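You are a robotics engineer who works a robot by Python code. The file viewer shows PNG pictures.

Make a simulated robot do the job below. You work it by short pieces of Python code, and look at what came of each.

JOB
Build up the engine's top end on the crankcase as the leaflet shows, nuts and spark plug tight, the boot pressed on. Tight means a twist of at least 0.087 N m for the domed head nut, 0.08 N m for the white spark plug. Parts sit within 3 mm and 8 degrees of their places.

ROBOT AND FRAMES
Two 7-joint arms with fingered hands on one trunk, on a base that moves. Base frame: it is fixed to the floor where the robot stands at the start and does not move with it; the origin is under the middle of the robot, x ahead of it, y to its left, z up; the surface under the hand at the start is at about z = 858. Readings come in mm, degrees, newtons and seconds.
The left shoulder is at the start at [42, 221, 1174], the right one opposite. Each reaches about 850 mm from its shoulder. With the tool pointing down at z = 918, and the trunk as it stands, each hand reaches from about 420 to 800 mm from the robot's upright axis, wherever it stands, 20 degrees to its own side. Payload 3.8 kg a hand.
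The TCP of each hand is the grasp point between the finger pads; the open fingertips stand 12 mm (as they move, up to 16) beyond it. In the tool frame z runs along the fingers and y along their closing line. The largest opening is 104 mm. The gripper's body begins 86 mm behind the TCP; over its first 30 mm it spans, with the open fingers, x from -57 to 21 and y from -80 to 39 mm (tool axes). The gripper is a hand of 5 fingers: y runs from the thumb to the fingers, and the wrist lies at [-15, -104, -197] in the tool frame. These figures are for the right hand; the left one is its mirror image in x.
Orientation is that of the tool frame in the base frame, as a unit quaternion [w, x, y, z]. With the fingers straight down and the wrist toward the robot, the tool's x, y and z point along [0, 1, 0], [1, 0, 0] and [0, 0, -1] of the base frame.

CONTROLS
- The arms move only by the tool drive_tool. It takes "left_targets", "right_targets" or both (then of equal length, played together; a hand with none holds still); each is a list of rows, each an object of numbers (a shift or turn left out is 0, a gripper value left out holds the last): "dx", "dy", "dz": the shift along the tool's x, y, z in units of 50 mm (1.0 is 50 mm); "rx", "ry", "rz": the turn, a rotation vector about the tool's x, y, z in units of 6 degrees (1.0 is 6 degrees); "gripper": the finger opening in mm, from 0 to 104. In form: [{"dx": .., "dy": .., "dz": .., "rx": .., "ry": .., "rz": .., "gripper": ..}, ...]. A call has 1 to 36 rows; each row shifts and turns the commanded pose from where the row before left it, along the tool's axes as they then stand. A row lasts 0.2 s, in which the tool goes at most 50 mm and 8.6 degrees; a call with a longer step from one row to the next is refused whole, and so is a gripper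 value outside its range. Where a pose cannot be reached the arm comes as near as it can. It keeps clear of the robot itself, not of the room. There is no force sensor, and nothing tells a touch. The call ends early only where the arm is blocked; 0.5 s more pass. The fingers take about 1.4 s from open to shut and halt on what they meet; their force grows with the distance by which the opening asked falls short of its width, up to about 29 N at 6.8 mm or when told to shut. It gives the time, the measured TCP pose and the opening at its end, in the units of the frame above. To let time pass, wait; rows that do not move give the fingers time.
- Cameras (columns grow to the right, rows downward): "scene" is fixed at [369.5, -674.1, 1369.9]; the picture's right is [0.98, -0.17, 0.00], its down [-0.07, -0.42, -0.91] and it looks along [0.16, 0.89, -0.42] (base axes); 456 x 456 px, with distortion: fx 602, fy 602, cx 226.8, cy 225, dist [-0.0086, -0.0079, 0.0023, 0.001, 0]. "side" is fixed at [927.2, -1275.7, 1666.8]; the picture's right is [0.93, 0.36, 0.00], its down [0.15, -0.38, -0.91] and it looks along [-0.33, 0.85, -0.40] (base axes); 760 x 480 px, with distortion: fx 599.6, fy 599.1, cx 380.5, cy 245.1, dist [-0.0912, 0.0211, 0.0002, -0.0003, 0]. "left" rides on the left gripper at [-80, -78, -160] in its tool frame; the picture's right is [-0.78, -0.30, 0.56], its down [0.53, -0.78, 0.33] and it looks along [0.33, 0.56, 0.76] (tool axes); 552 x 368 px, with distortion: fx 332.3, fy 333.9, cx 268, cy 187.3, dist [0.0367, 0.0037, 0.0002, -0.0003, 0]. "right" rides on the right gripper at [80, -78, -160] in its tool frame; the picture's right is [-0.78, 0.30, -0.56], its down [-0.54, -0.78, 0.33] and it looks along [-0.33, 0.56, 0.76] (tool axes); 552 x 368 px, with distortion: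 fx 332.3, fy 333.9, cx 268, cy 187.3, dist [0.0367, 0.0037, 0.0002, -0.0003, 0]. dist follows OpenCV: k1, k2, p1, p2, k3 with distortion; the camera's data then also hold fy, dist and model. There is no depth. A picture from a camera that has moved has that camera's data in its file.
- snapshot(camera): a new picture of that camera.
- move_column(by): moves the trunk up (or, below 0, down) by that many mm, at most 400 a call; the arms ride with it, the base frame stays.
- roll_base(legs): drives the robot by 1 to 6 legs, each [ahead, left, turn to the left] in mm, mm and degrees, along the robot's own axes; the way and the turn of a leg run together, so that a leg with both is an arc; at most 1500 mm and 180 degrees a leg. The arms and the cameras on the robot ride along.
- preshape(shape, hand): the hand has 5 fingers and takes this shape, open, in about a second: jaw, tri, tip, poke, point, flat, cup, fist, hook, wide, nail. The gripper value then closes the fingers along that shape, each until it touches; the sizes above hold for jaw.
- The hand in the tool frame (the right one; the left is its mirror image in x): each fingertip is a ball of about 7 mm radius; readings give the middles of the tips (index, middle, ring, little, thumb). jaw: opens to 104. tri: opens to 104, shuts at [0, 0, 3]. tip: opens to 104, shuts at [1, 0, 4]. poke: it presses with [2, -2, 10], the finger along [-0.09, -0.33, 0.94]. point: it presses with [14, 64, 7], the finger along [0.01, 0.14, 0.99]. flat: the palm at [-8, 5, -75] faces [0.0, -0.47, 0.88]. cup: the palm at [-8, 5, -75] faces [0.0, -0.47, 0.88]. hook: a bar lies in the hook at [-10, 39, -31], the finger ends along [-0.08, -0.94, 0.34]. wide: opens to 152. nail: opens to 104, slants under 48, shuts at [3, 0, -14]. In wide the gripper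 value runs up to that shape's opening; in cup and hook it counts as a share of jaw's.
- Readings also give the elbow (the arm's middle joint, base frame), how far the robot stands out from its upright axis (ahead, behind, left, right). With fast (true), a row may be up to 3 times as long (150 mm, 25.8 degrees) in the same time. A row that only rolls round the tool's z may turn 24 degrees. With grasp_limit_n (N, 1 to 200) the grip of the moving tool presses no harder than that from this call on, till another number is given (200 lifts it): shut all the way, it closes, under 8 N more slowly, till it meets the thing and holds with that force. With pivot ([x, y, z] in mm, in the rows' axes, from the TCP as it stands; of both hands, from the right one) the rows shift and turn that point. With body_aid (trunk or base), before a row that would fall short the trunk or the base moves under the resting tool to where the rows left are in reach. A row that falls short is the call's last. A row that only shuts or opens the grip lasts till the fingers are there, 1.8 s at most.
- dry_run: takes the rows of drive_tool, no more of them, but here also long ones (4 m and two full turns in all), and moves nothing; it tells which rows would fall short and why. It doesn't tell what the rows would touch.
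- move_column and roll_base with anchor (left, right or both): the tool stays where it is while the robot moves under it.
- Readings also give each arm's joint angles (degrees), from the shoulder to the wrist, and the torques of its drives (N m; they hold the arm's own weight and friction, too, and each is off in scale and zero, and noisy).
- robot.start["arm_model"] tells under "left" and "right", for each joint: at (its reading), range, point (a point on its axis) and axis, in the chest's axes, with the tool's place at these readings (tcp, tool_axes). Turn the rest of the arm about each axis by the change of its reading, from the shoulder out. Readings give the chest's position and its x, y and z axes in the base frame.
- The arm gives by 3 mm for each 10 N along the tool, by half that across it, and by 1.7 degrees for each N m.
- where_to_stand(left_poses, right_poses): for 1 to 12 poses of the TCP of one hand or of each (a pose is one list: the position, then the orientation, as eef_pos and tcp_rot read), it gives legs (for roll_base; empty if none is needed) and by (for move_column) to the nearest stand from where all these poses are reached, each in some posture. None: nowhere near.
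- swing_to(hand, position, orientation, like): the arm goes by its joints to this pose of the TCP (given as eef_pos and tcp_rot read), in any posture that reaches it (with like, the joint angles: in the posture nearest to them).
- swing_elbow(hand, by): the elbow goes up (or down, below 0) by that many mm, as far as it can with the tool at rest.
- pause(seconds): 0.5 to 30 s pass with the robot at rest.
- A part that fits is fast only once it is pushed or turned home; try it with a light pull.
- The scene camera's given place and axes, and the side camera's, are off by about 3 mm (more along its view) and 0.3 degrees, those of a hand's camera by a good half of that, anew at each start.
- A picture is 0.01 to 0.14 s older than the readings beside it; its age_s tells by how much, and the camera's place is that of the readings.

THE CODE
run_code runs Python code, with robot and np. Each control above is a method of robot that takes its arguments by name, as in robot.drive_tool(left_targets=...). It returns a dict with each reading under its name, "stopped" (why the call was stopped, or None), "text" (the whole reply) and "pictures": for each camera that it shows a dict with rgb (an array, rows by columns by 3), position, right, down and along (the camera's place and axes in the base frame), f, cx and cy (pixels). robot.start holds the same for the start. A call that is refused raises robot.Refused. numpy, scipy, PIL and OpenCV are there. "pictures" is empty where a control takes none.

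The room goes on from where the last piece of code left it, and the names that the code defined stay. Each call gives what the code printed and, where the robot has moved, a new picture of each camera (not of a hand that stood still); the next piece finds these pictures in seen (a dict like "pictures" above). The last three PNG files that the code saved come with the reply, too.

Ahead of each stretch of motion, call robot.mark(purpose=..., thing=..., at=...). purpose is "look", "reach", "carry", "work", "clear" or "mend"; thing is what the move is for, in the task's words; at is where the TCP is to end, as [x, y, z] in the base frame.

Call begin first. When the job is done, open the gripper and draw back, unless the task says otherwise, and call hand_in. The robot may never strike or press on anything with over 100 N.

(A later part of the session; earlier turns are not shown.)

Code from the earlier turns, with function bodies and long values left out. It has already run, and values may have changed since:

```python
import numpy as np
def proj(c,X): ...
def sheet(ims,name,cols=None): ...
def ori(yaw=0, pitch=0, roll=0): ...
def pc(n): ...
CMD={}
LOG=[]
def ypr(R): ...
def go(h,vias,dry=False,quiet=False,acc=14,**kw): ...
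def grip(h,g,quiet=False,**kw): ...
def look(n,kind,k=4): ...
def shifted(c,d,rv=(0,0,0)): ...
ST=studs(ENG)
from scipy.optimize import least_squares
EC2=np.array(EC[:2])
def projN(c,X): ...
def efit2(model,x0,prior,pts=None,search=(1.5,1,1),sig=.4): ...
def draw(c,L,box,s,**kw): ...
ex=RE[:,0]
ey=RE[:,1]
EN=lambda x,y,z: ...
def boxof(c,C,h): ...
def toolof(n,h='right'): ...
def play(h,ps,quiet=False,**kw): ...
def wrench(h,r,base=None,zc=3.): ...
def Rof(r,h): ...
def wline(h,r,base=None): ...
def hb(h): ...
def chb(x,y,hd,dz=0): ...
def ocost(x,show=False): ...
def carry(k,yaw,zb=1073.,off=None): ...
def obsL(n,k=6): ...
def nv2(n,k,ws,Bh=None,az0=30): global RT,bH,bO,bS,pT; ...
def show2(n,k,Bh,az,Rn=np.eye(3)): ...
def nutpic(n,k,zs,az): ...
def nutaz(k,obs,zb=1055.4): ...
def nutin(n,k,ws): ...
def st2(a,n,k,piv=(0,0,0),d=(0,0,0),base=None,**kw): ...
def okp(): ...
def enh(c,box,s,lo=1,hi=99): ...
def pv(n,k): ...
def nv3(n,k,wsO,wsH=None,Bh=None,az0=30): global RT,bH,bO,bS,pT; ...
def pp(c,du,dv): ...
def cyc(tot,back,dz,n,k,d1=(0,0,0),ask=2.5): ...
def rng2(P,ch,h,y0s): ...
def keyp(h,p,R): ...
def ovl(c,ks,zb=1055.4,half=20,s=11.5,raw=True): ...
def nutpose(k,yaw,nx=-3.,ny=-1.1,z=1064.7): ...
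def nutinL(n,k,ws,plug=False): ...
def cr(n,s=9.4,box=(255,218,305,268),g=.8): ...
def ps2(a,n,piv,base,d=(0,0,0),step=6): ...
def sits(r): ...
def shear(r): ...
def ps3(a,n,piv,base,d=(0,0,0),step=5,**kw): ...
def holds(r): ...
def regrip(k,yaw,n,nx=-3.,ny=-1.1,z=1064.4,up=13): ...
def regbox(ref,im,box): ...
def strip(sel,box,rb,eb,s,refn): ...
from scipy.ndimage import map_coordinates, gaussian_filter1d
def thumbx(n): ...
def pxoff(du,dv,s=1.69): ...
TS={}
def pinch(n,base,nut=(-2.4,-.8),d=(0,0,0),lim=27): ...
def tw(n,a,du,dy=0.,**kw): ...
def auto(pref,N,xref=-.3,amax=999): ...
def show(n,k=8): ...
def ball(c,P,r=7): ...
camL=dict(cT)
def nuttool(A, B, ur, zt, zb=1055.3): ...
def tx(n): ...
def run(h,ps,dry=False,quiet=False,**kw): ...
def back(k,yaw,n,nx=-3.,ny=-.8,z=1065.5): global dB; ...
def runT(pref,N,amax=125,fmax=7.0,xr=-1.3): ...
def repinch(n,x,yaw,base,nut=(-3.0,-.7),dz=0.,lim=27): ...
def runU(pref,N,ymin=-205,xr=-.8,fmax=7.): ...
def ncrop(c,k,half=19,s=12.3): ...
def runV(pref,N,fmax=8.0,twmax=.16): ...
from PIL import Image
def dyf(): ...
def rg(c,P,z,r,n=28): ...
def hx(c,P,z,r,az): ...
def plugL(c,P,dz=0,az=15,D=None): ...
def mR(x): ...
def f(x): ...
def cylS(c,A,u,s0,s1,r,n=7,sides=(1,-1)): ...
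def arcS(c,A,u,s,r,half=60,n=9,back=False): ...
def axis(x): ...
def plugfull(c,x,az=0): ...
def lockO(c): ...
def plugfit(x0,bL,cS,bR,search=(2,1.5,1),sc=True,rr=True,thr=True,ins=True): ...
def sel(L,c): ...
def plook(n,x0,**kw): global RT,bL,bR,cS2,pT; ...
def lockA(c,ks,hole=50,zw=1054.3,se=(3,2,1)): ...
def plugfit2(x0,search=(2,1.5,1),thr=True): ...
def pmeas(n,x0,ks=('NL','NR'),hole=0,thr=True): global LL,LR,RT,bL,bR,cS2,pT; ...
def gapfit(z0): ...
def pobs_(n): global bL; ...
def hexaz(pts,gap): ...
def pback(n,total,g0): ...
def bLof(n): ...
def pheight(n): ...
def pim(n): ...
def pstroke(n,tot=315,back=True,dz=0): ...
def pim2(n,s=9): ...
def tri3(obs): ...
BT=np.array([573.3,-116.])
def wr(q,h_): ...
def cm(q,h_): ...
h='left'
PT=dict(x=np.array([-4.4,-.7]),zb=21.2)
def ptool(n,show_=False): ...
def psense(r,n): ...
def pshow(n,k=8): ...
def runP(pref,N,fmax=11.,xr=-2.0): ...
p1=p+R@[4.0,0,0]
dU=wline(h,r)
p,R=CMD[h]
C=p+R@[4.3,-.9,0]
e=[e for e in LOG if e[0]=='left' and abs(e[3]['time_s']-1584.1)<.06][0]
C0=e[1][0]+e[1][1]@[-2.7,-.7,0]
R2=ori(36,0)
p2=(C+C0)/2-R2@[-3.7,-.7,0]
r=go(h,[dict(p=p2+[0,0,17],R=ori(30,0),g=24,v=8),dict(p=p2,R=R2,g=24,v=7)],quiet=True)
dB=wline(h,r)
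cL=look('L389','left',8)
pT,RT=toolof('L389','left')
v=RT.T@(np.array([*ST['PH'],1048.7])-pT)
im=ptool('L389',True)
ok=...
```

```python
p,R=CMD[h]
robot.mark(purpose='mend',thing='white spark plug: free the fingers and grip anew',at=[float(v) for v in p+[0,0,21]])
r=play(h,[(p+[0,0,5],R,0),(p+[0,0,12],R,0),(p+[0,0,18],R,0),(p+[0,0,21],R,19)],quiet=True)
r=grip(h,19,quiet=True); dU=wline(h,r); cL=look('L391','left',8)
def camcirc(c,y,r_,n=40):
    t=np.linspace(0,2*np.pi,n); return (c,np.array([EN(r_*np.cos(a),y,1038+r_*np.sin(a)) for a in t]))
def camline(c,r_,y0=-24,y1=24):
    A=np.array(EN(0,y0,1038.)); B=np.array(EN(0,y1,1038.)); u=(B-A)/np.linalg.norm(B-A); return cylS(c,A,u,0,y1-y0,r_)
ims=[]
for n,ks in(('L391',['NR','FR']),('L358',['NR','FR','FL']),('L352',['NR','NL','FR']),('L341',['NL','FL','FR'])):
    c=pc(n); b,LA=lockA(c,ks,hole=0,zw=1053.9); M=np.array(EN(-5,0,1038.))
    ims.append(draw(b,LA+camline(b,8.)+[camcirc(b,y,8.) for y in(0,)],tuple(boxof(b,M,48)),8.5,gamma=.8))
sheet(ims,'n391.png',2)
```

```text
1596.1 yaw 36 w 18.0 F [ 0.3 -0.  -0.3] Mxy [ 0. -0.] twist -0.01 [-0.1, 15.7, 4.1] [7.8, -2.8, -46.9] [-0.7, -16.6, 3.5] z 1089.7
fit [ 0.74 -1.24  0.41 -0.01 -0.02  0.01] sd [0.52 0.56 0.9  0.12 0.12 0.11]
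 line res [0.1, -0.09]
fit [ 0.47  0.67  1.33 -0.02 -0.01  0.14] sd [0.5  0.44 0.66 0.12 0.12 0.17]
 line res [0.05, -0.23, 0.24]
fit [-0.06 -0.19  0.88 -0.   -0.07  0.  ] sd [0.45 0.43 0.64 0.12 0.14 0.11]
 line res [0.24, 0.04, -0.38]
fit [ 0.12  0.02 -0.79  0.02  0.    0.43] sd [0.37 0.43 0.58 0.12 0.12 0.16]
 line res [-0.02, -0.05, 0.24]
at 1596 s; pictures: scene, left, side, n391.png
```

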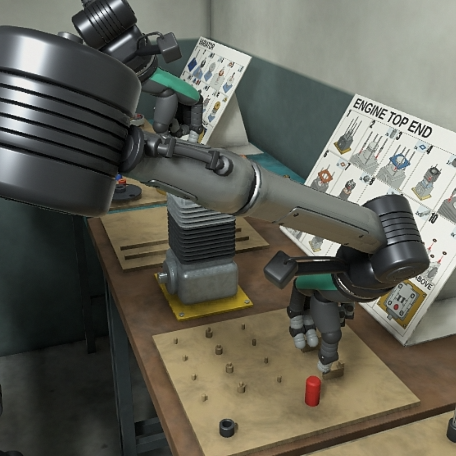

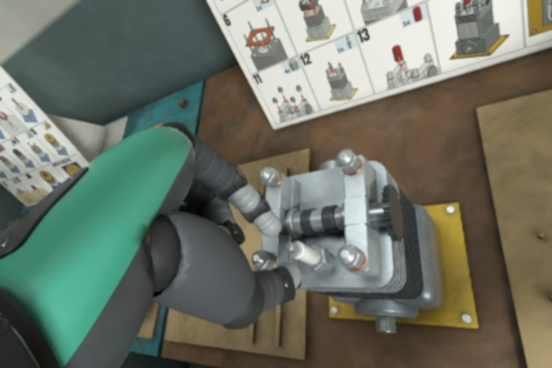

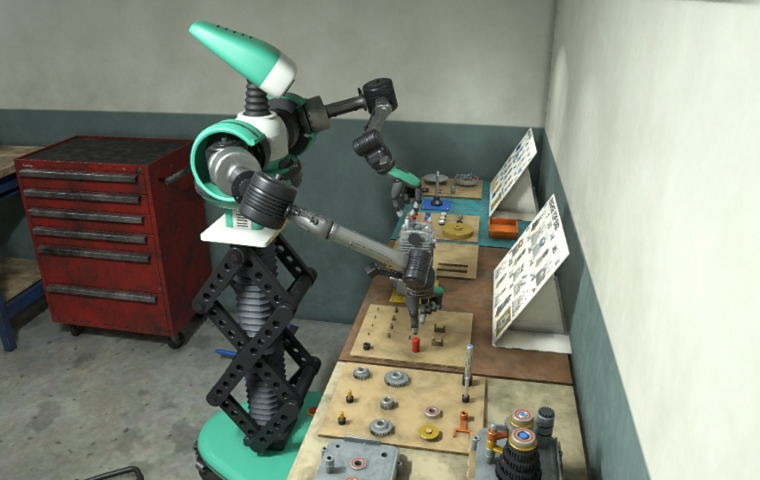

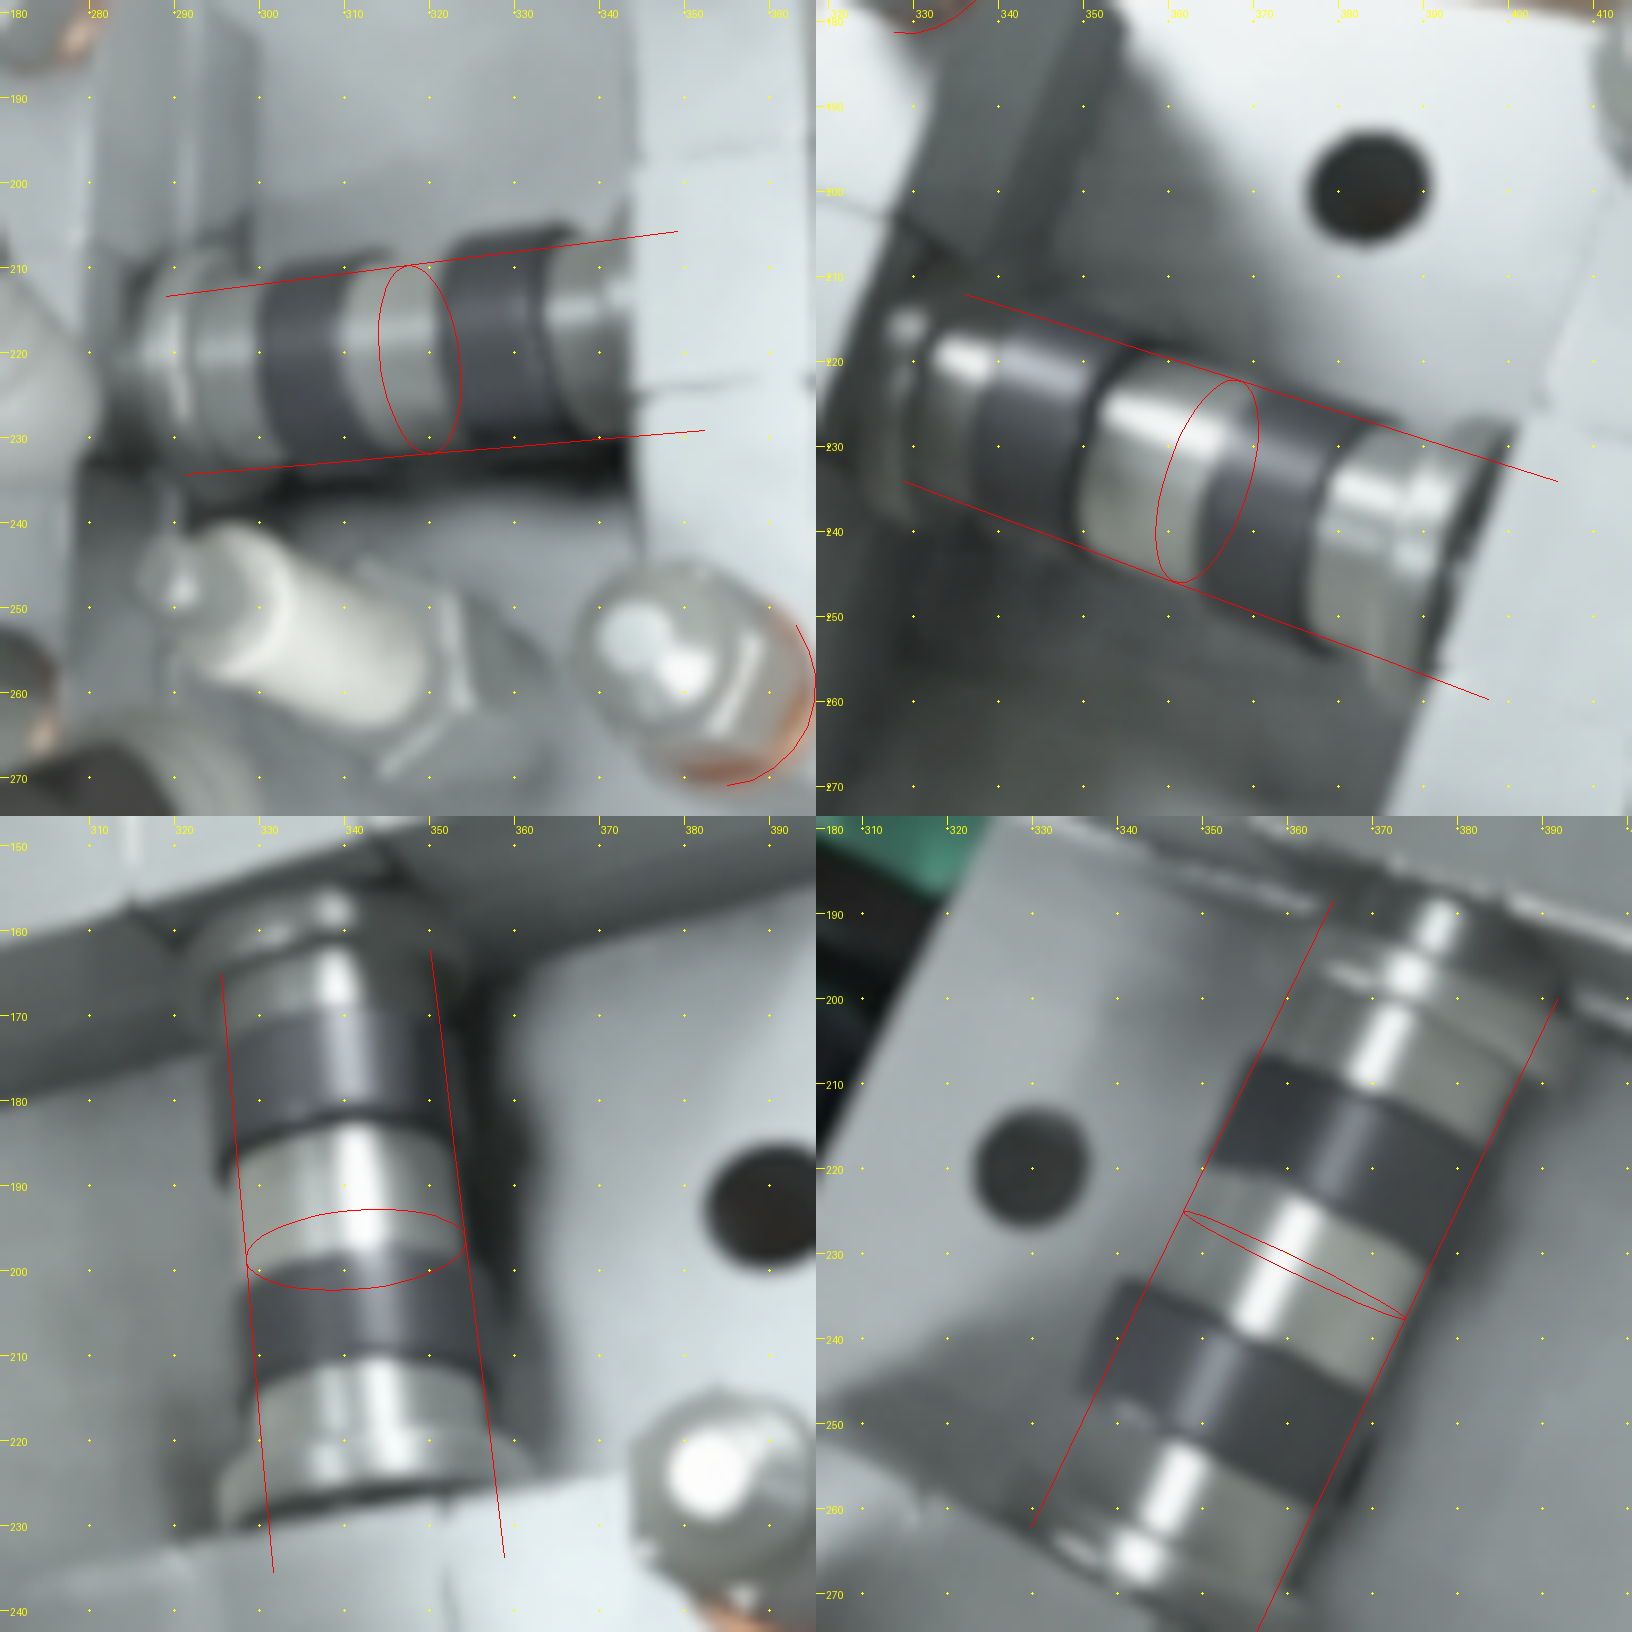

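```python
c=pc('R371'); pT,RT=toolof('L371','left'); print(pT.round(1),(RT.T@(c['position']-pT)).round(0))
# resample that picture onto the left tool's x=0 plane
ys=np.arange(-60,60,.12); zs=np.arange(-75,20,.12); Y,Z=np.meshgrid(ys,zs); P=pT+np.c_[np.zeros(Y.size),Y.ravel(),Z.ravel()]@RT.T; U=projN(c,P)
im=np.stack([map_coordinates(c['rgb'][...,k].astype(float),[U[:,1],U[:,0]],order=3,mode='constant') for k in range(3)],-1).reshape(*Y.shape,3)
im=(255*(im.clip(0,255)/255)**.7).astype('uint8'); I=Image.fromarray(im); from PIL import ImageDraw; D=ImageDraw.Draw(I)
for y in range(-60,61,10):
    for z in range(-70,21,10):
        u,v=(y+60)/.12,(z+75)/.12; D.ellipse([u-2,v-2,u+2,v+2],fill=(255,255,0))
        if z==-70: D.text((u+3,2),str(y),fill=(255,255,0))
        if y==-60: D.text((4,v),str(z),fill=(255,255,0))
for q in([0,18.9,4.7],[0,-19.5,3.9]):
    u,v=(q[1]+60)/.12,(q[2]+75)/.12; D.ellipse([u-58,v-58,u+58,v+58],outline=(255,0,0))
I.save('n392.png')
for n,uv in(('L386',(280,270)),('L353c',(282.3,261)),('L363',(279,262.5))):
    s=least_squares(lambda q:np.array(proj(camL,np.array([-9.5,q[0],q[1]])))-uv,[-15,-15.]); print(n,s.x.round(1))
```

```text
[ 406.6  287.9 1011. ] [-259.  -36.  -97.]
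L386 [-22.8 -20.7]
L353c [-17. -15.]
L363 [-18.5 -19. ]
at 1596 s; pictures: n392.png
```

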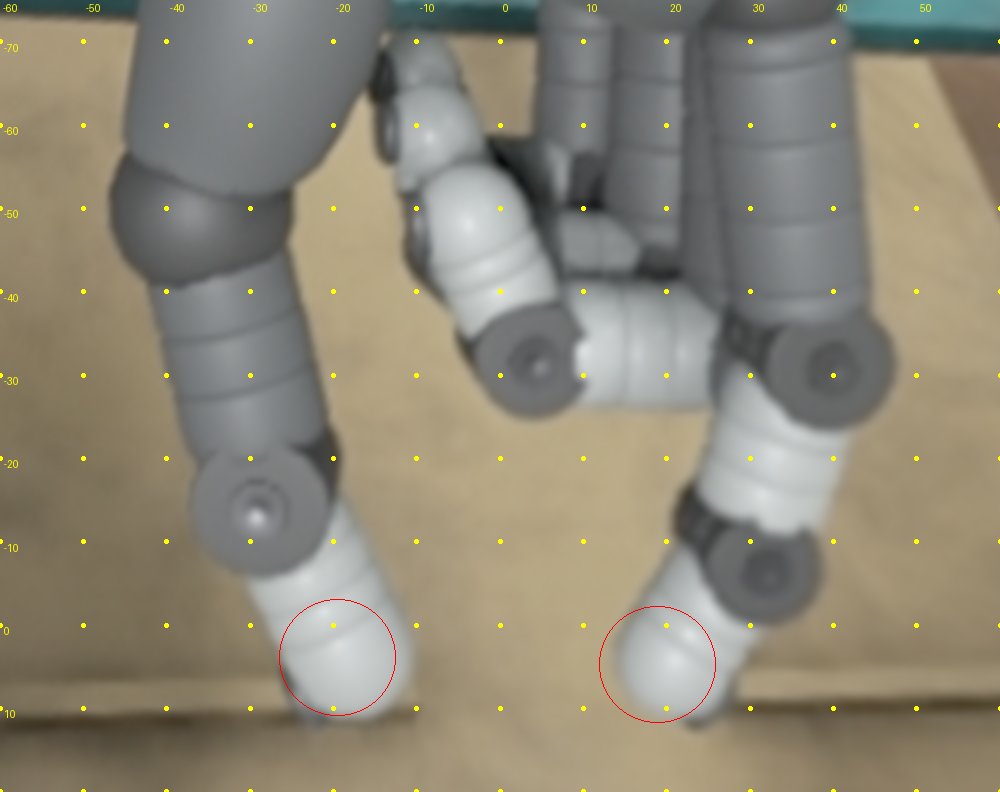

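```python
def eng(P): d=P[:,:2]-np.array(EC2[:2]); return np.c_[d@ex[:2],d@ey[:2],P[:,2]]
def sdf(P):
    E=eng(P); x,y,z=E.T; ay=np.abs(y); out={}
    q=np.c_[np.abs(x)-39.5,np.abs(ay-31)-7,z-1053.6]; out['cap']=np.linalg.norm(q.clip(0),axis=1)+q.max(1).clip(max=0)
    rr=np.hypot(np.abs(x)-31,ay-31); out['nut']=np.minimum(np.hypot((rr-6.85).clip(0),(z-1065).clip(0)),np.hypot(rr,z-1064.5)-5.7)
    rc=np.hypot(x,z-1038); o=rc-8.
    for y0,y1,r_ in((4,12,8.6),(-12,-4,9.6),(18.5,24,10.6),(-24,-18.5,10.6)): o=np.minimum(o,np.hypot((rc-r_).clip(0),np.maximum(y0-y,y-y1).clip(0)))
    out['cam']=o; return out
def fingers(half,xt=0,xi=-.5):
    s=19.5-half
    th=[([xt,-half,2.8],7.7),([xt,-30+.85*s,-17.5],8.7),([0,-37.5+.45*s,-50],11)]; ix=[([xi,half,4.],6.7),([xi-2,29-.8*s,-10.5],7.),([-7,37.5-.45*s,-34],8.3)]
    out={}
    for nm,ch in(('th',th),('ix',ix)):
        P=[];Rr=[]
        for (a,ra),(b,rb) in zip(ch,ch[1:]):
            for f in np.linspace(0,1,10): P.append(np.array(a)*(1-f)+np.array(b)*f); Rr.append(ra*(1-f)+rb*f)
        sg=1 if nm=='ix' else -1; P.append(np.array(ch[0][0])+[0,sg*3.5,3.5]); Rr.append(3.3)
        out[nm]=(np.array(P),np.array(Rr))
    return out
def clr(yaw,z,half,xc=-3.,yc=-.5,xt=0):
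    R=ori(yaw,0); p=np.array([*ST['PH'],z])-R@[xc,yc,0]; o={}
    for nm,(P,Rr) in fingers(half,xt).items():
        for k,v in sdf(p+P@R.T).items(): o[nm+'-'+k]=round(float((v-Rr).min()),1)
    return {k:v for k,v in o.items() if v<6}
for z in(1049.,1050.):
    for yaw in(52,47,40,-133,-13):
        print(z,yaw,'open',clr(yaw,z,16.3))
    for yaw in(47,37,27,17,7): print(z,yaw,'shut',clr(yaw,z,12.2,xc=-2.5,xt=-2))
pT,RT=toolof('L391','left'); v=RT.T@(np.array([*ST['PH'],1048.7])-pT); PT['zb']=v[2]; PT['x']=v[:2]+[0,0]; print(v)
c=dict(camL); pts=[(322.5,247.5),(325.3,261.8),(314.3,270.3),(310.5,244)]
def hexpts(pts,zb,x0):
    def f(x):
        a=np.radians(x[2]+60*np.arange(6)); U=projN(camL,np.c_[x[0]+9.0*np.cos(a),x[1]+9.0*np.sin(a),np.full(6,zb)]); r=[]
        for q in pts: d=U-q; r+=list(d[np.argmin(np.hypot(*d.T))])
        return r
    s=min((least_squares(f,[*x0,a]) for a in(0,15,30,45)),key=lambda s:s.cost); s.x[2]%=60; print(s.x.round(1),np.round(s.fun,1)); return s.x
xh=hexpts(pts,v[2],v[:2]); print('flat normal',(36+90-xh[2]+30)%60,'turned',xh[2]-36)
```

```text
1049.0 52 open {'th-cap': 5.2, 'ix-cap': 1.1, 'ix-cam': 1.9}
1049.0 47 open {'ix-cap': 2.7, 'ix-cam': 1.5}
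1049.0 40 open {'ix-cap': 5.1, 'ix-cam': -0.3}
1049.0 -133 open {'th-cam': -0.9, 'ix-cap': 3.6}
1049.0 -13 open {'ix-cam': -3.3}
1049.0 47 shut {'th-cap': 5.7, 'ix-cap': 5.0, 'ix-cam': 3.9}
1049.0 37 shut {'ix-cam': 2.5}
1049.0 27 shut {'ix-cam': 1.2}
1049.0 17 shut {'ix-cam': 0.4}
1049.0 7 shut {'ix-cam': 0.5}
1050.0 52 open {'th-cap': 5.4, 'ix-cap': 1.5, 'ix-cam': 2.3}
1050.0 47 open {'ix-cap': 3.0, 'ix-cam': 1.8}
1050.0 40 open {'ix-cap': 5.4, 'ix-cam': 0.1}
1050.0 -133 open {'th-cam': -0.3, 'ix-cap': 3.6}
1050.0 -13 open {'ix-cam': -3.3}
1050.0 47 shut {'ix-cap': 5.3, 'ix-cam': 4.4}
1050.0 37 shut {'ix-cam': 2.8}
1050.0 27 shut {'ix-cam': 1.5}
1050.0 17 shut {'ix-cam': 0.7}
1050.0 7 shut {'ix-cam': 0.9}
[-5.23 -0.27 42.27]
[-4.  -0.7 45.6] [-0.1  0.3 -0.8 -0.5  0.5  0.3  0.5 -0.1]
flat normal 50.38172848747254 turned 9.618271512527464
at 1596 s; pictures: none, as the robot has not moved
```

```python
p,R=CMD[h]; C=p+R@[-4.3,-.6,0]; R2=ori(49,0); p2=C-R2@[-3.,-.2,0]; p2[2]=1059.5
robot.mark(purpose='reach',thing='white spark plug: its hexagon',at=[float(p2[0]),float(p2[1]),1049.])
r=go(h,[dict(p=p2+[0,0,22],R=R2,g=19,v=6),dict(p=p2,R=R2,g=19,v=6)],quiet=True); dB=wline(h,r); cL=look('L393','left',8)
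bA,LA=lockA(cL,['NR','FR'],hole=0,zw=1053.9); pT,RT=toolof('L393','left'); pT=pT+bA['position']-cL['position']
v=RT.T@(np.array([*ST['PH'],1048.7])-pT); print(pT.round(1),v.round(1)); PT['zb']=v[2]; PT['x']=v[:2]
im=ptool('L393',True); print(PT); sheet([im,draw(cL,[],(245,212,320,278),7.2,gamma=.8)],'n393.png',2)
```

```text
1597.6 yaw 49 w 18.3 F [-0.2 -0.3 -0.1] Mxy [-0. -0.] twist -0.017 [-0.1, 15.7, 4.1] [7.8, -2.8, -46.9] [-0.7, -16.6, 3.5] z 1060.9
fit [ 1.18 -0.41  0.64  0.   -0.02 -0.  ] sd [0.46 0.59 0.93 0.12 0.12 0.11]
 line res [0.05, -0.06]
[ 445.6  176.4 1061.5] [-2.4 -0.3 12.9]
{'x': array([-2.23,  0.64]), 'zb': np.float64(12.858553339331566), 'az': 34.0, 'abs': np.float64(26.0)}
at 1598 s; pictures: scene, left, side, n393.png
```

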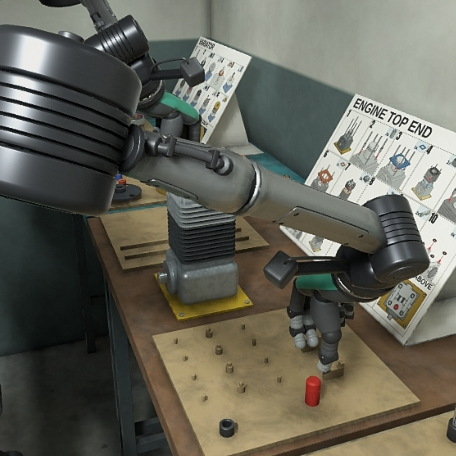

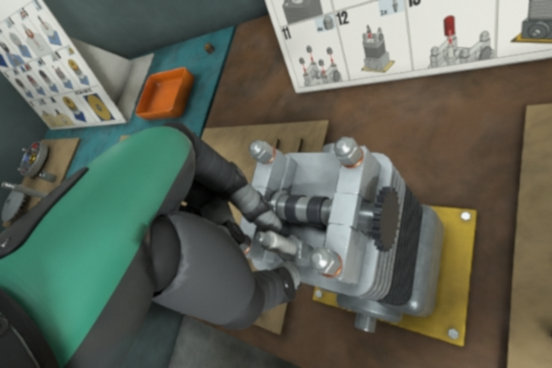

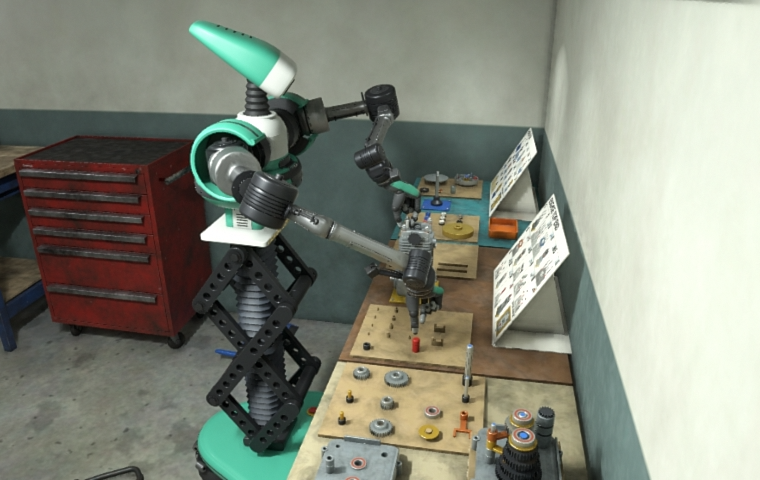

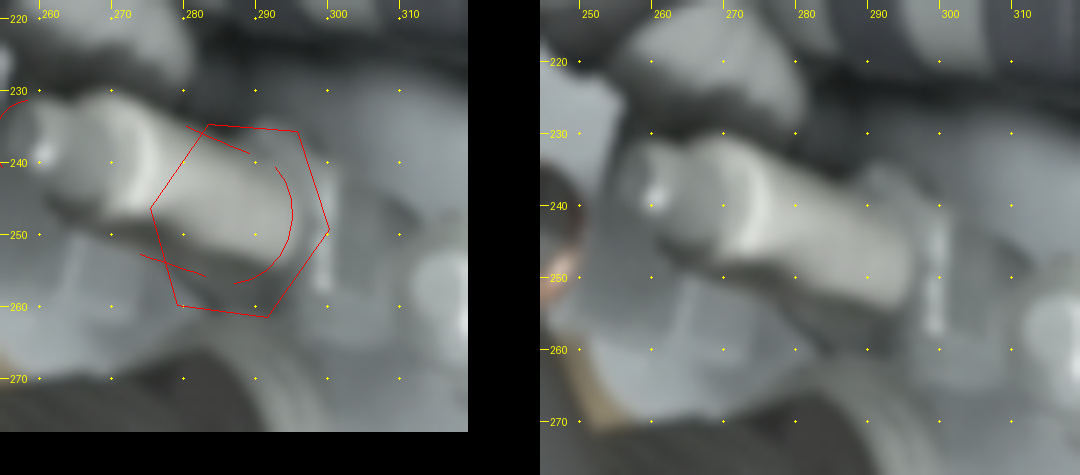

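```python
xh=hexpts([(301.3,241),(300,258.3),(291,233.8)],12.6,[-2.5,0])
p,R=CMD[h]; d=R@[xh[0]+3.1,xh[1]+.2,0]; print(d.round(1)); p2=p+d+[0,0,-11.5]
r=play(h,[(p+d+[0,0,-2],R,19),(p+d+[0,0,-6],R,19),(p+d+[0,0,-9.5],R,19),(p2,R,19)],quiet=True); wline(h,r); dB2=wline(h,r,dB); cL=look('L394','left',8)
bA,LA=lockA(cL,['NR','FR'],hole=0,zw=1053.9); pT,RT=toolof('L394','left'); pT=pT+bA['position']-cL['position']
v=RT.T@(np.array([*ST['PH'],1048.7])-pT); print(pT.round(1),v.round(1))
sheet([draw(cL,[],(230,200,320,285),8.5,gamma=.7)],'n394.png',2)
```

```text
[-3.2 -0.7  0.7] [ 0.2  0.8 -0.2 -1.1  0.1  0.3]
[-0.2 -0.4  0. ]
1598.8 yaw 49 w 18.3 F [ 0.3 -0.1 -0.2] Mxy [-0.   -0.01] twist -0.034 [-0.1, 15.7, 4.1] [7.8, -2.8, -46.9] [-0.7, -16.6, 3.5] z 1049.7
1598.8 yaw 49 w 18.3 F [ 0.5  0.2 -0.1] Mxy [ 0. -0.] twist -0.017 [-0.1, 15.7, 4.1] [7.8, -2.8, -46.9] [-0.7, -16.6, 3.5] z 1049.7
fit [-0.05 -0.14  0.83  0.01 -0.01  0.01] sd [0.41 0.49 0.76 0.12 0.12 0.11]
 line res [0.04, -0.07]
[ 444.1  176.5 1050. ] [-3.7  0.6  1.3]
at 1599 s; pictures: scene, left, side, n394.png
```

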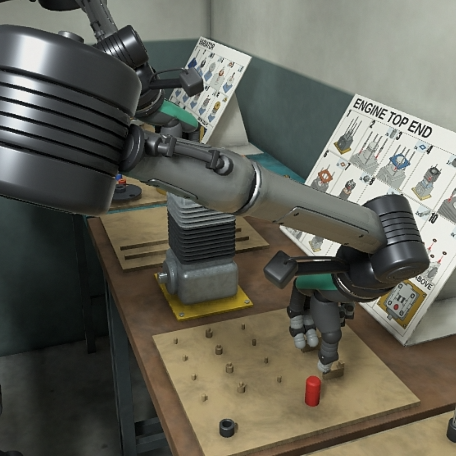

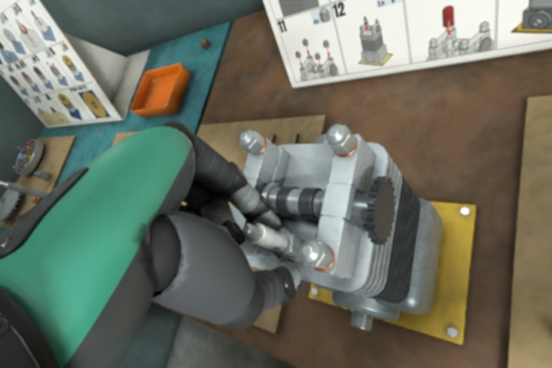

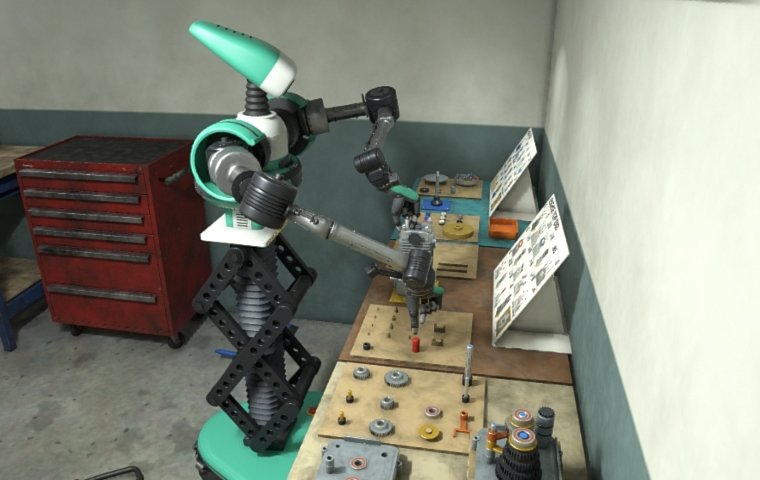

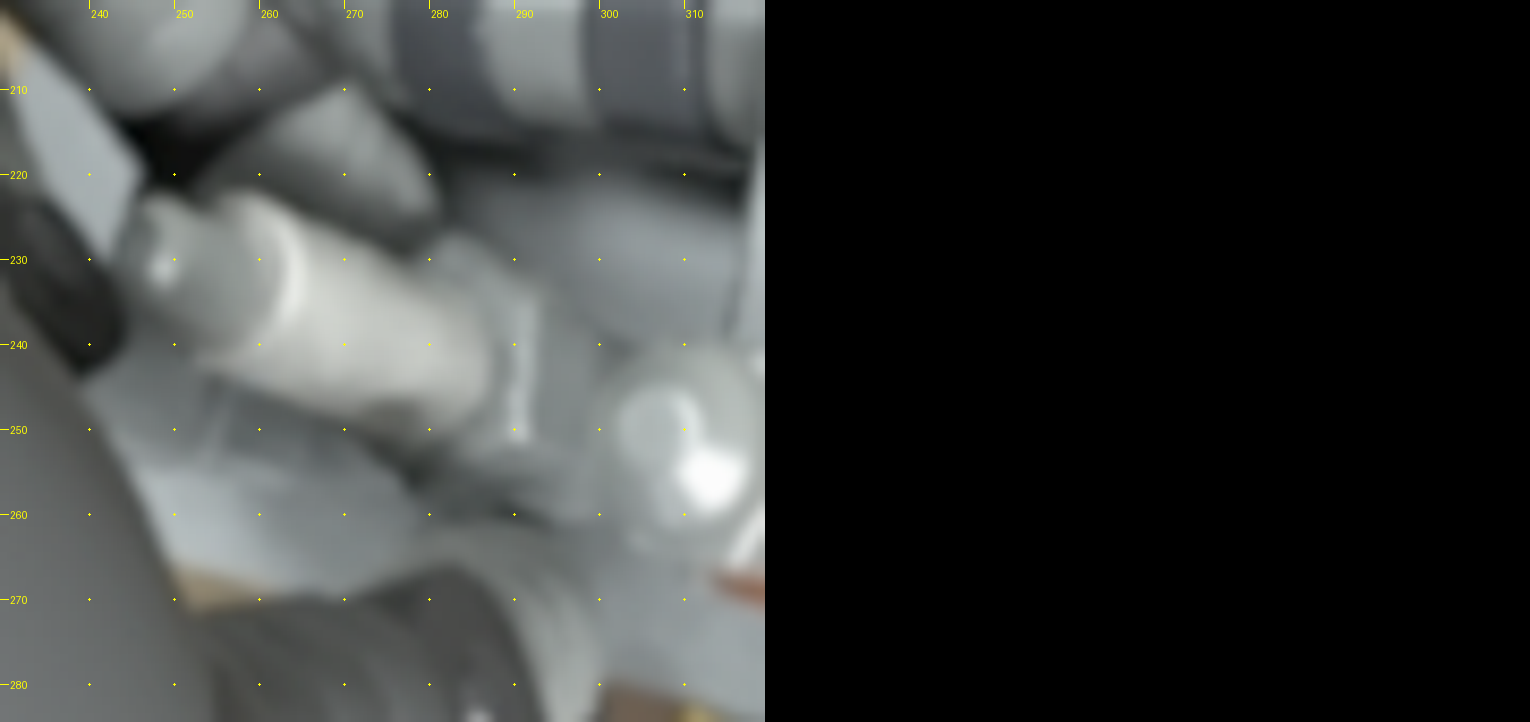

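```python
xh=hexpts([(292.7,234),(291.5,252),(282.3,226.5)],1.2,[-3,0])
def hsense(r,n):
    look(n,h,4); x,sd,d=wrench(h,r,TS['base']); F=Rof(r,h).T@x[:3]; t=r[h+'_fingertips']
    TS.update(F=F,xt=t[4][0],t=t,tw=-x[5],w=r[h+'_gripper_width']); TS['ims'].append(n)
    print('%s t%.1f yaw %d u %.1f | F %s tw %.3f w %.1f i %s th %s mid %s z %.1f'%(n,r['time_s'],round(ypr(CMD[h][1])[0]),TS['u'],F.round(1),-x[5],TS['w'],t[0],t[4],t[1],r[h+'_eef_pos'][2]))
    TS['ok']=holds(r) and abs(t[4][0])<5 and t[0][1]>9 and t[4][1]<-9; return TS['ok']
sense=hsense
def hshow(n,k=8): sheet([draw(enh(pc(q),(255,225,300,262),1,1,99),[],(240,212,305,277),7.2,gamma=.8) for q in TS['ims'][-k:]],'n%s.png'%n,4)
robot.mark(purpose='work',thing='white spark plug: tighten',at=[float(v) for v in CMD[h][0]])
ok=pinch('L395',(dB+wline(h,r))/2,nut=(-2.6,-.5),d=(xh[0]+2.8,xh[1]+.4,.8),lim=27)
if ok: ok=tw('L395a',7,1.2,dyf())
hshow('395')
```

```text
[-4.5  0.4  0.7] [ 0.3  0.8 -0.3 -1.2  0.1  0.5]
1598.8 yaw 49 w 18.3 F [ 0.3 -0.1 -0.2] Mxy [-0.   -0.01] twist -0.034 [-0.1, 15.7, 4.1] [7.8, -2.8, -46.9] [-0.7, -16.6, 3.5] z 1049.7
L395 t1601.0 yaw 49 u 0.0 | F [ 0.2 -1.9 -1.6] tw 0.011 w 8.2 i [-1.1, 12.4, 4.1] th [-0.4, -11.4, 2.0] mid [8.1, -2.6, -57.9] z 1049.0
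L395a t1601.8 yaw 42 u 1.2 | F [-3.2 -2.2 -1.7] tw 0.104 w 8.1 i [-1.1, 12.4, 4.1] th [-0.8, -11.7, 1.7] mid [7.7, -1.9, -58.0] z 1049.2
at 1602 s; pictures: scene, left, side, n395.png
```

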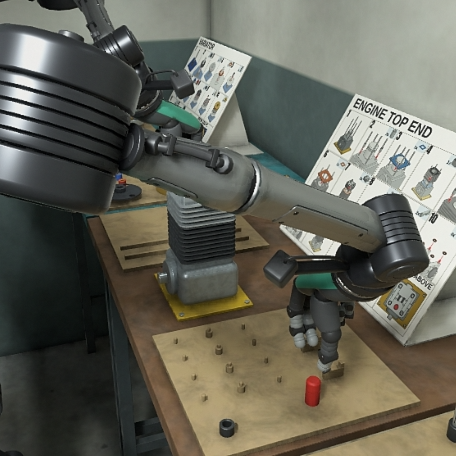

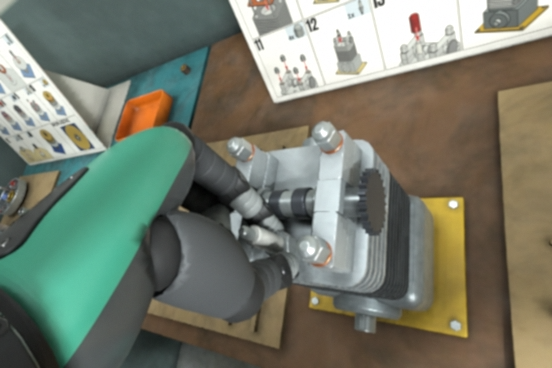

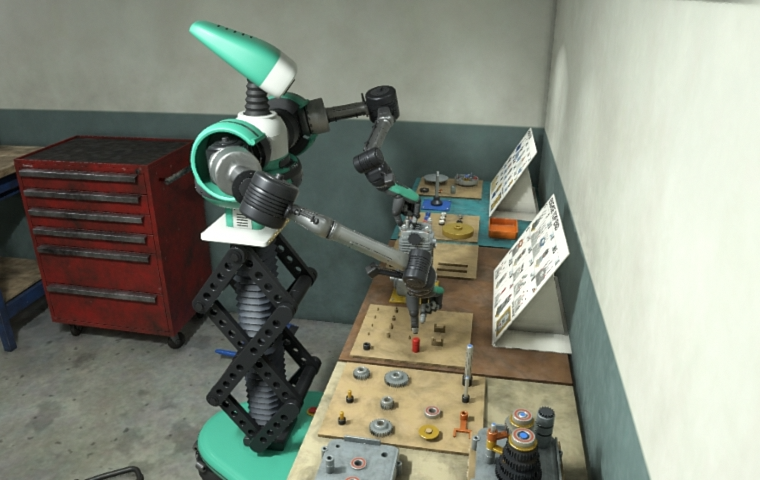

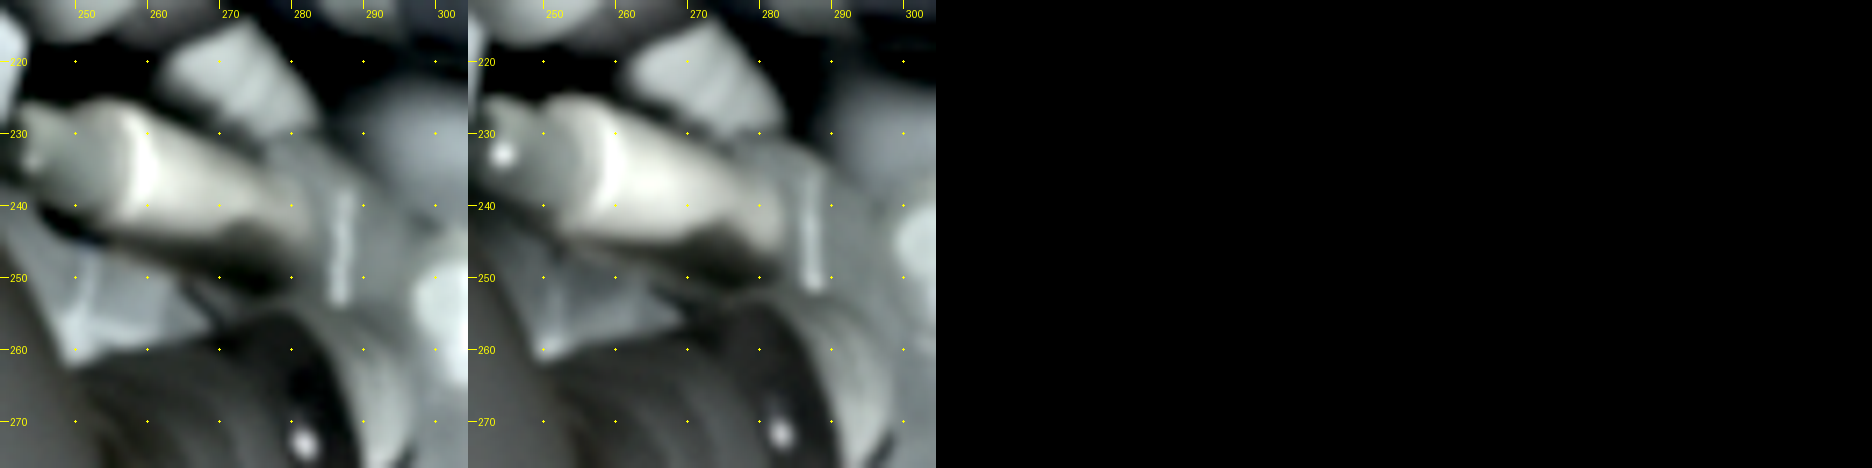

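```python
for j,(a,du) in enumerate([(5,1.1),(4,.9),(3,.5)]):
    if not TS['ok'] or TS['xt']<-3.6 or TS['F'][0]<-7: break
    tw('L396'+'abc'[j],a,du,dyf())
hshow('396')
```

```text
L396a t1602.6 yaw 37 u 2.3 | F [-6.8  0.7  0.2] tw 0.116 w 8.1 i [-1.1, 12.4, 4.1] th [-1.4, -11.8, 2.1] mid [7.7, -1.9, -58.0] z 1049.1
L396b t1603.5 yaw 33 u 3.2 | F [-7.5  0.4 -0.1] tw 0.173 w 8.1 i [-1.1, 12.4, 4.1] th [-1.4, -11.8, 2.1] mid [7.7, -1.9, -58.0] z 1049.2
at 1603 s; pictures: scene, left, side, n396.png
```

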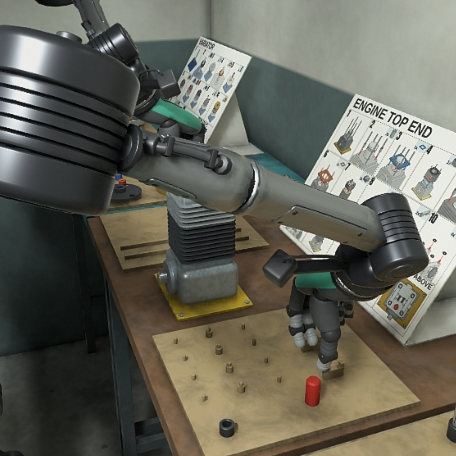

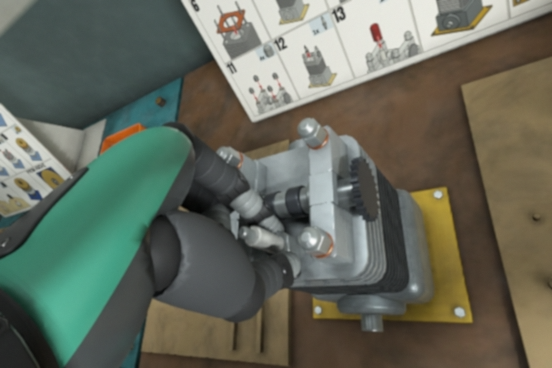

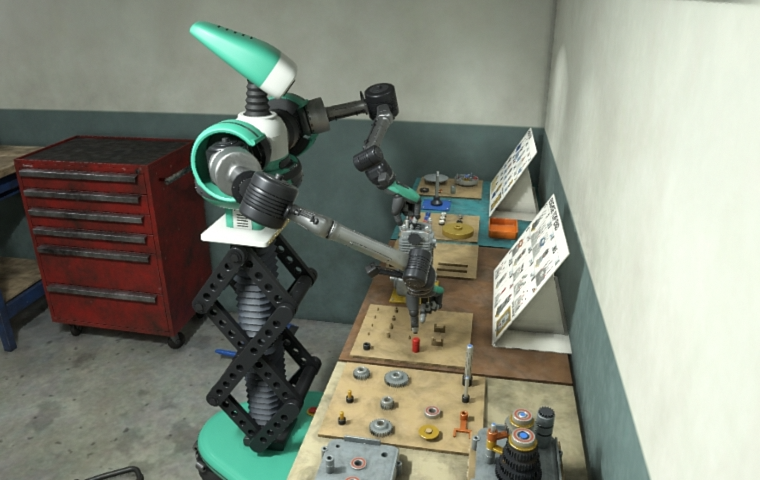

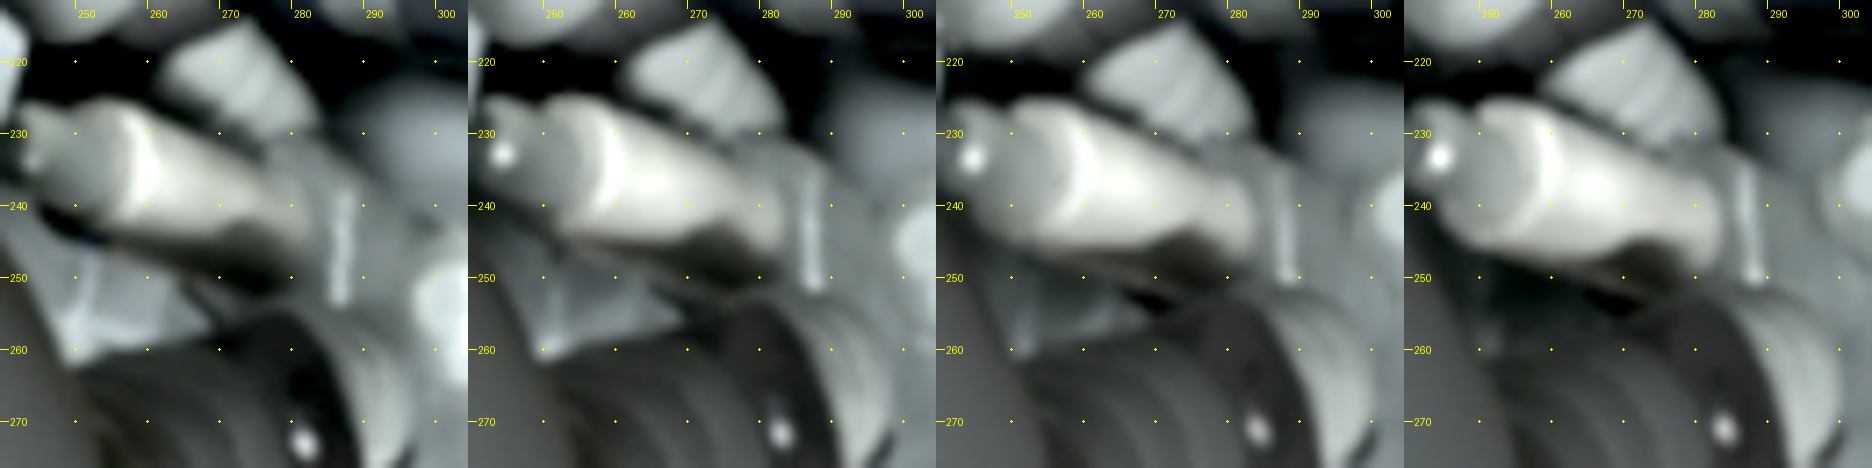

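```python
ok=tw('L397a',4,0.,dyf()); hshow('397',3)
if ok:
    p,R=CMD[h]; e=[e for e in LOG if e[0]=='left' and abs(e[3]['time_s']-1601.0)<.06][0]; Cc=e[1][0]+e[1][1]@[-2.8,-.4,0]
    R2=ori(41,0); p2=Cc-R2@[-2.8,.2,0]
    robot.mark(purpose='clear',thing='white spark plug',at=[float(v) for v in p2+[0,0,45]])
    r=play(h,[((p+p2)/2,ori(35,0),0),(p2,R2,0),(p2,R2,17)],quiet=True); wline(h,r); look('L397b',h,5); TS['ims'].append('L397b'); hshow('397',4)
```

```text
L397a t1604.2 yaw 29 u 3.2 | F [-7.9  0.6 -0.2] tw 0.193 w 8.1 i [-1.1, 12.4, 4.1] th [-1.4, -11.8, 2.1] mid [7.7, -1.9, -58.0] z 1049.2
1606.1 yaw 41 w 18.8 F [ 0.2 -0.  -0.2] Mxy [ 0.01 -0.  ] twist -0.002 [-1.1, 16.3, 4.5] [8.5, -3.1, -52.4] [0.3, -15.9, 3.3] z 1049.4
at 1606 s; pictures: scene, left, side, n397.png
```

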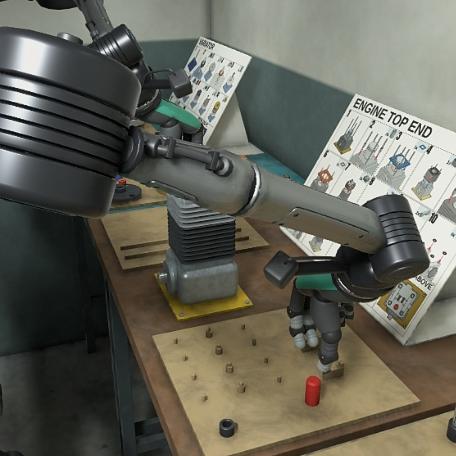

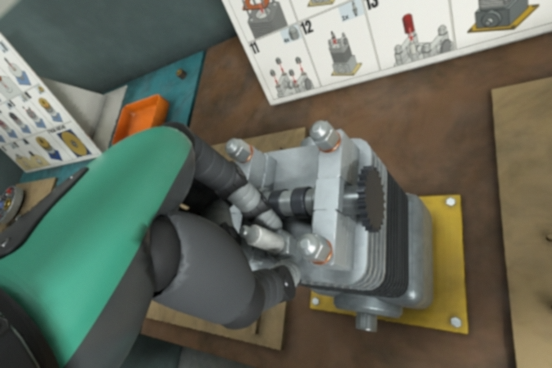

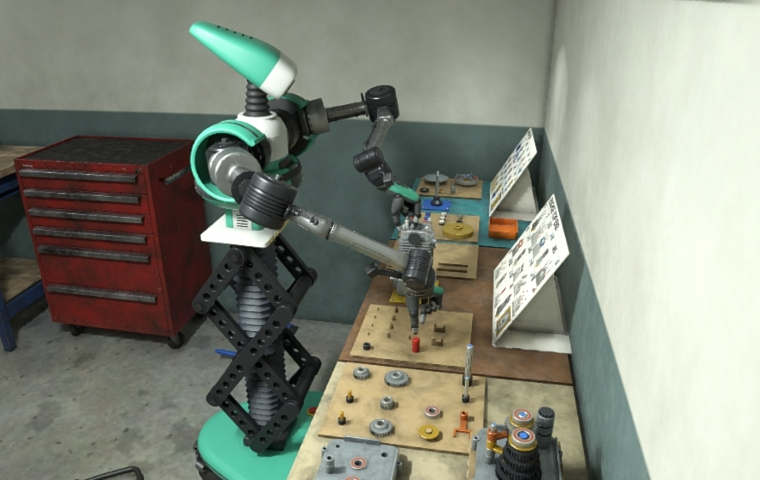

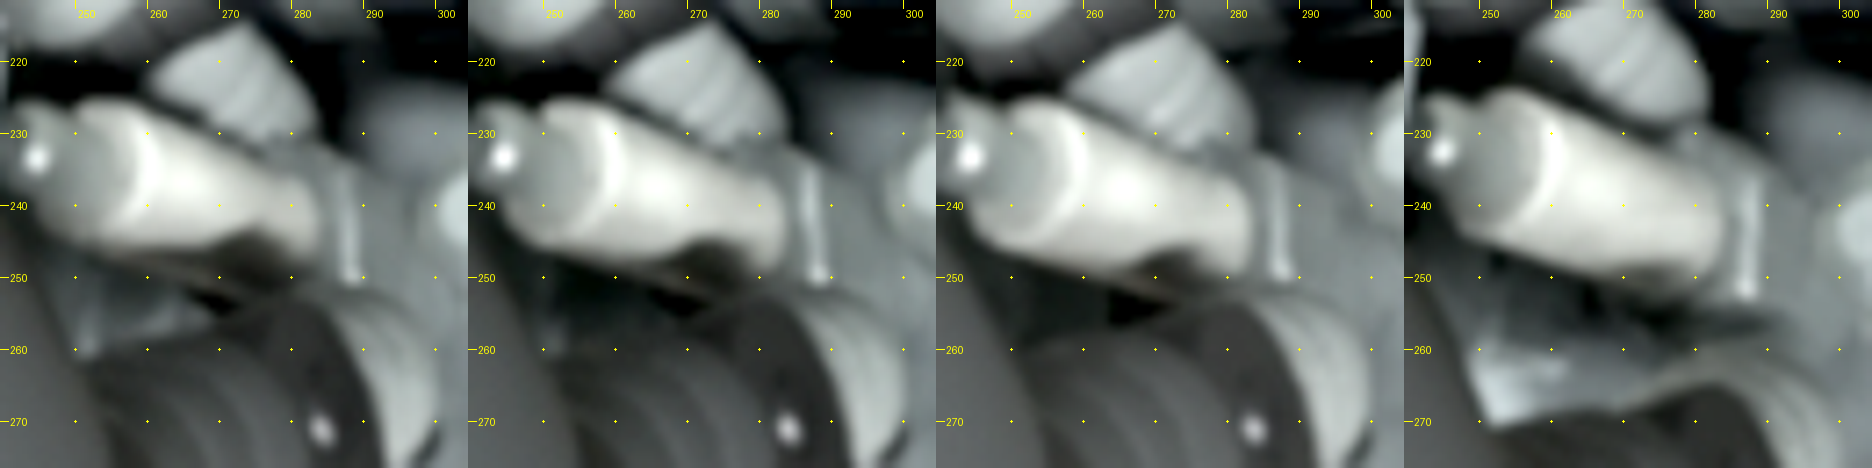

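```python
cR=look('R398','right',8)
def redmask(c): a=c['rgb'].astype(float); return a[...,0]-(a[...,1]+a[...,2])/2
def redcam(c): m=redmask(c)/(c['rgb'].astype(float).sum(2)+60)*400; return dict(c,rgb=np.repeat(m[...,None],3,2))
def bootL(c,x,H=33.5,r_=9.,top=True):
    A,u=axis(x); return cylS(c,A,u,1,H-4,r_)+[arcS(c,A,u,0,r_,70)]+([arcS(c,A,u,H-1.2,r_-.8,60,back=True)] if top else [])
cr_=redcam(cR); cs_=redcam(shifted(pc('S384'),[-.15,-1.48,.63]))
def m(x): return bootL(cs_,[x[0],x[1],858,0,0],x[2],x[3])+bootL(cr_,[x[4],x[5],858,0,0],x[2],x[3])
x=efit2(m,[*BT,33.5,9,*BT],[3,3,2,1,3,3],search=(3,2,1)); BH,BRAD=x[2],x[3]
pT,RT=toolof('R398'); v=RT.T@(np.array([x[4],x[5],884.])-pT); print('tool',pT.round(1),'boot in tool',v.round(1),CMD['right'][0])
sheet([draw(cR,[(cR,l[1]) for l in m(x)[4:]],tuple(boxof(cR,np.array([*BT,875.]),35)),10,gamma=.8)],'n398.png',1)
```

```text
fit [ 573.47 -116.14   34.23    8.67  573.22 -115.65] sd [0.24 0.44 0.5  0.1  0.16 0.18]
 line res [-0.05, 0.05, -0.0, 0.0, 0.05, -0.03, -0.01, -0.01]
tool [ 572.8 -112.   932.5] boot in tool [ 0.3 -4.  48.5] [ 572.3 -120.   935. ]
at 1606 s; pictures: n398.png
```

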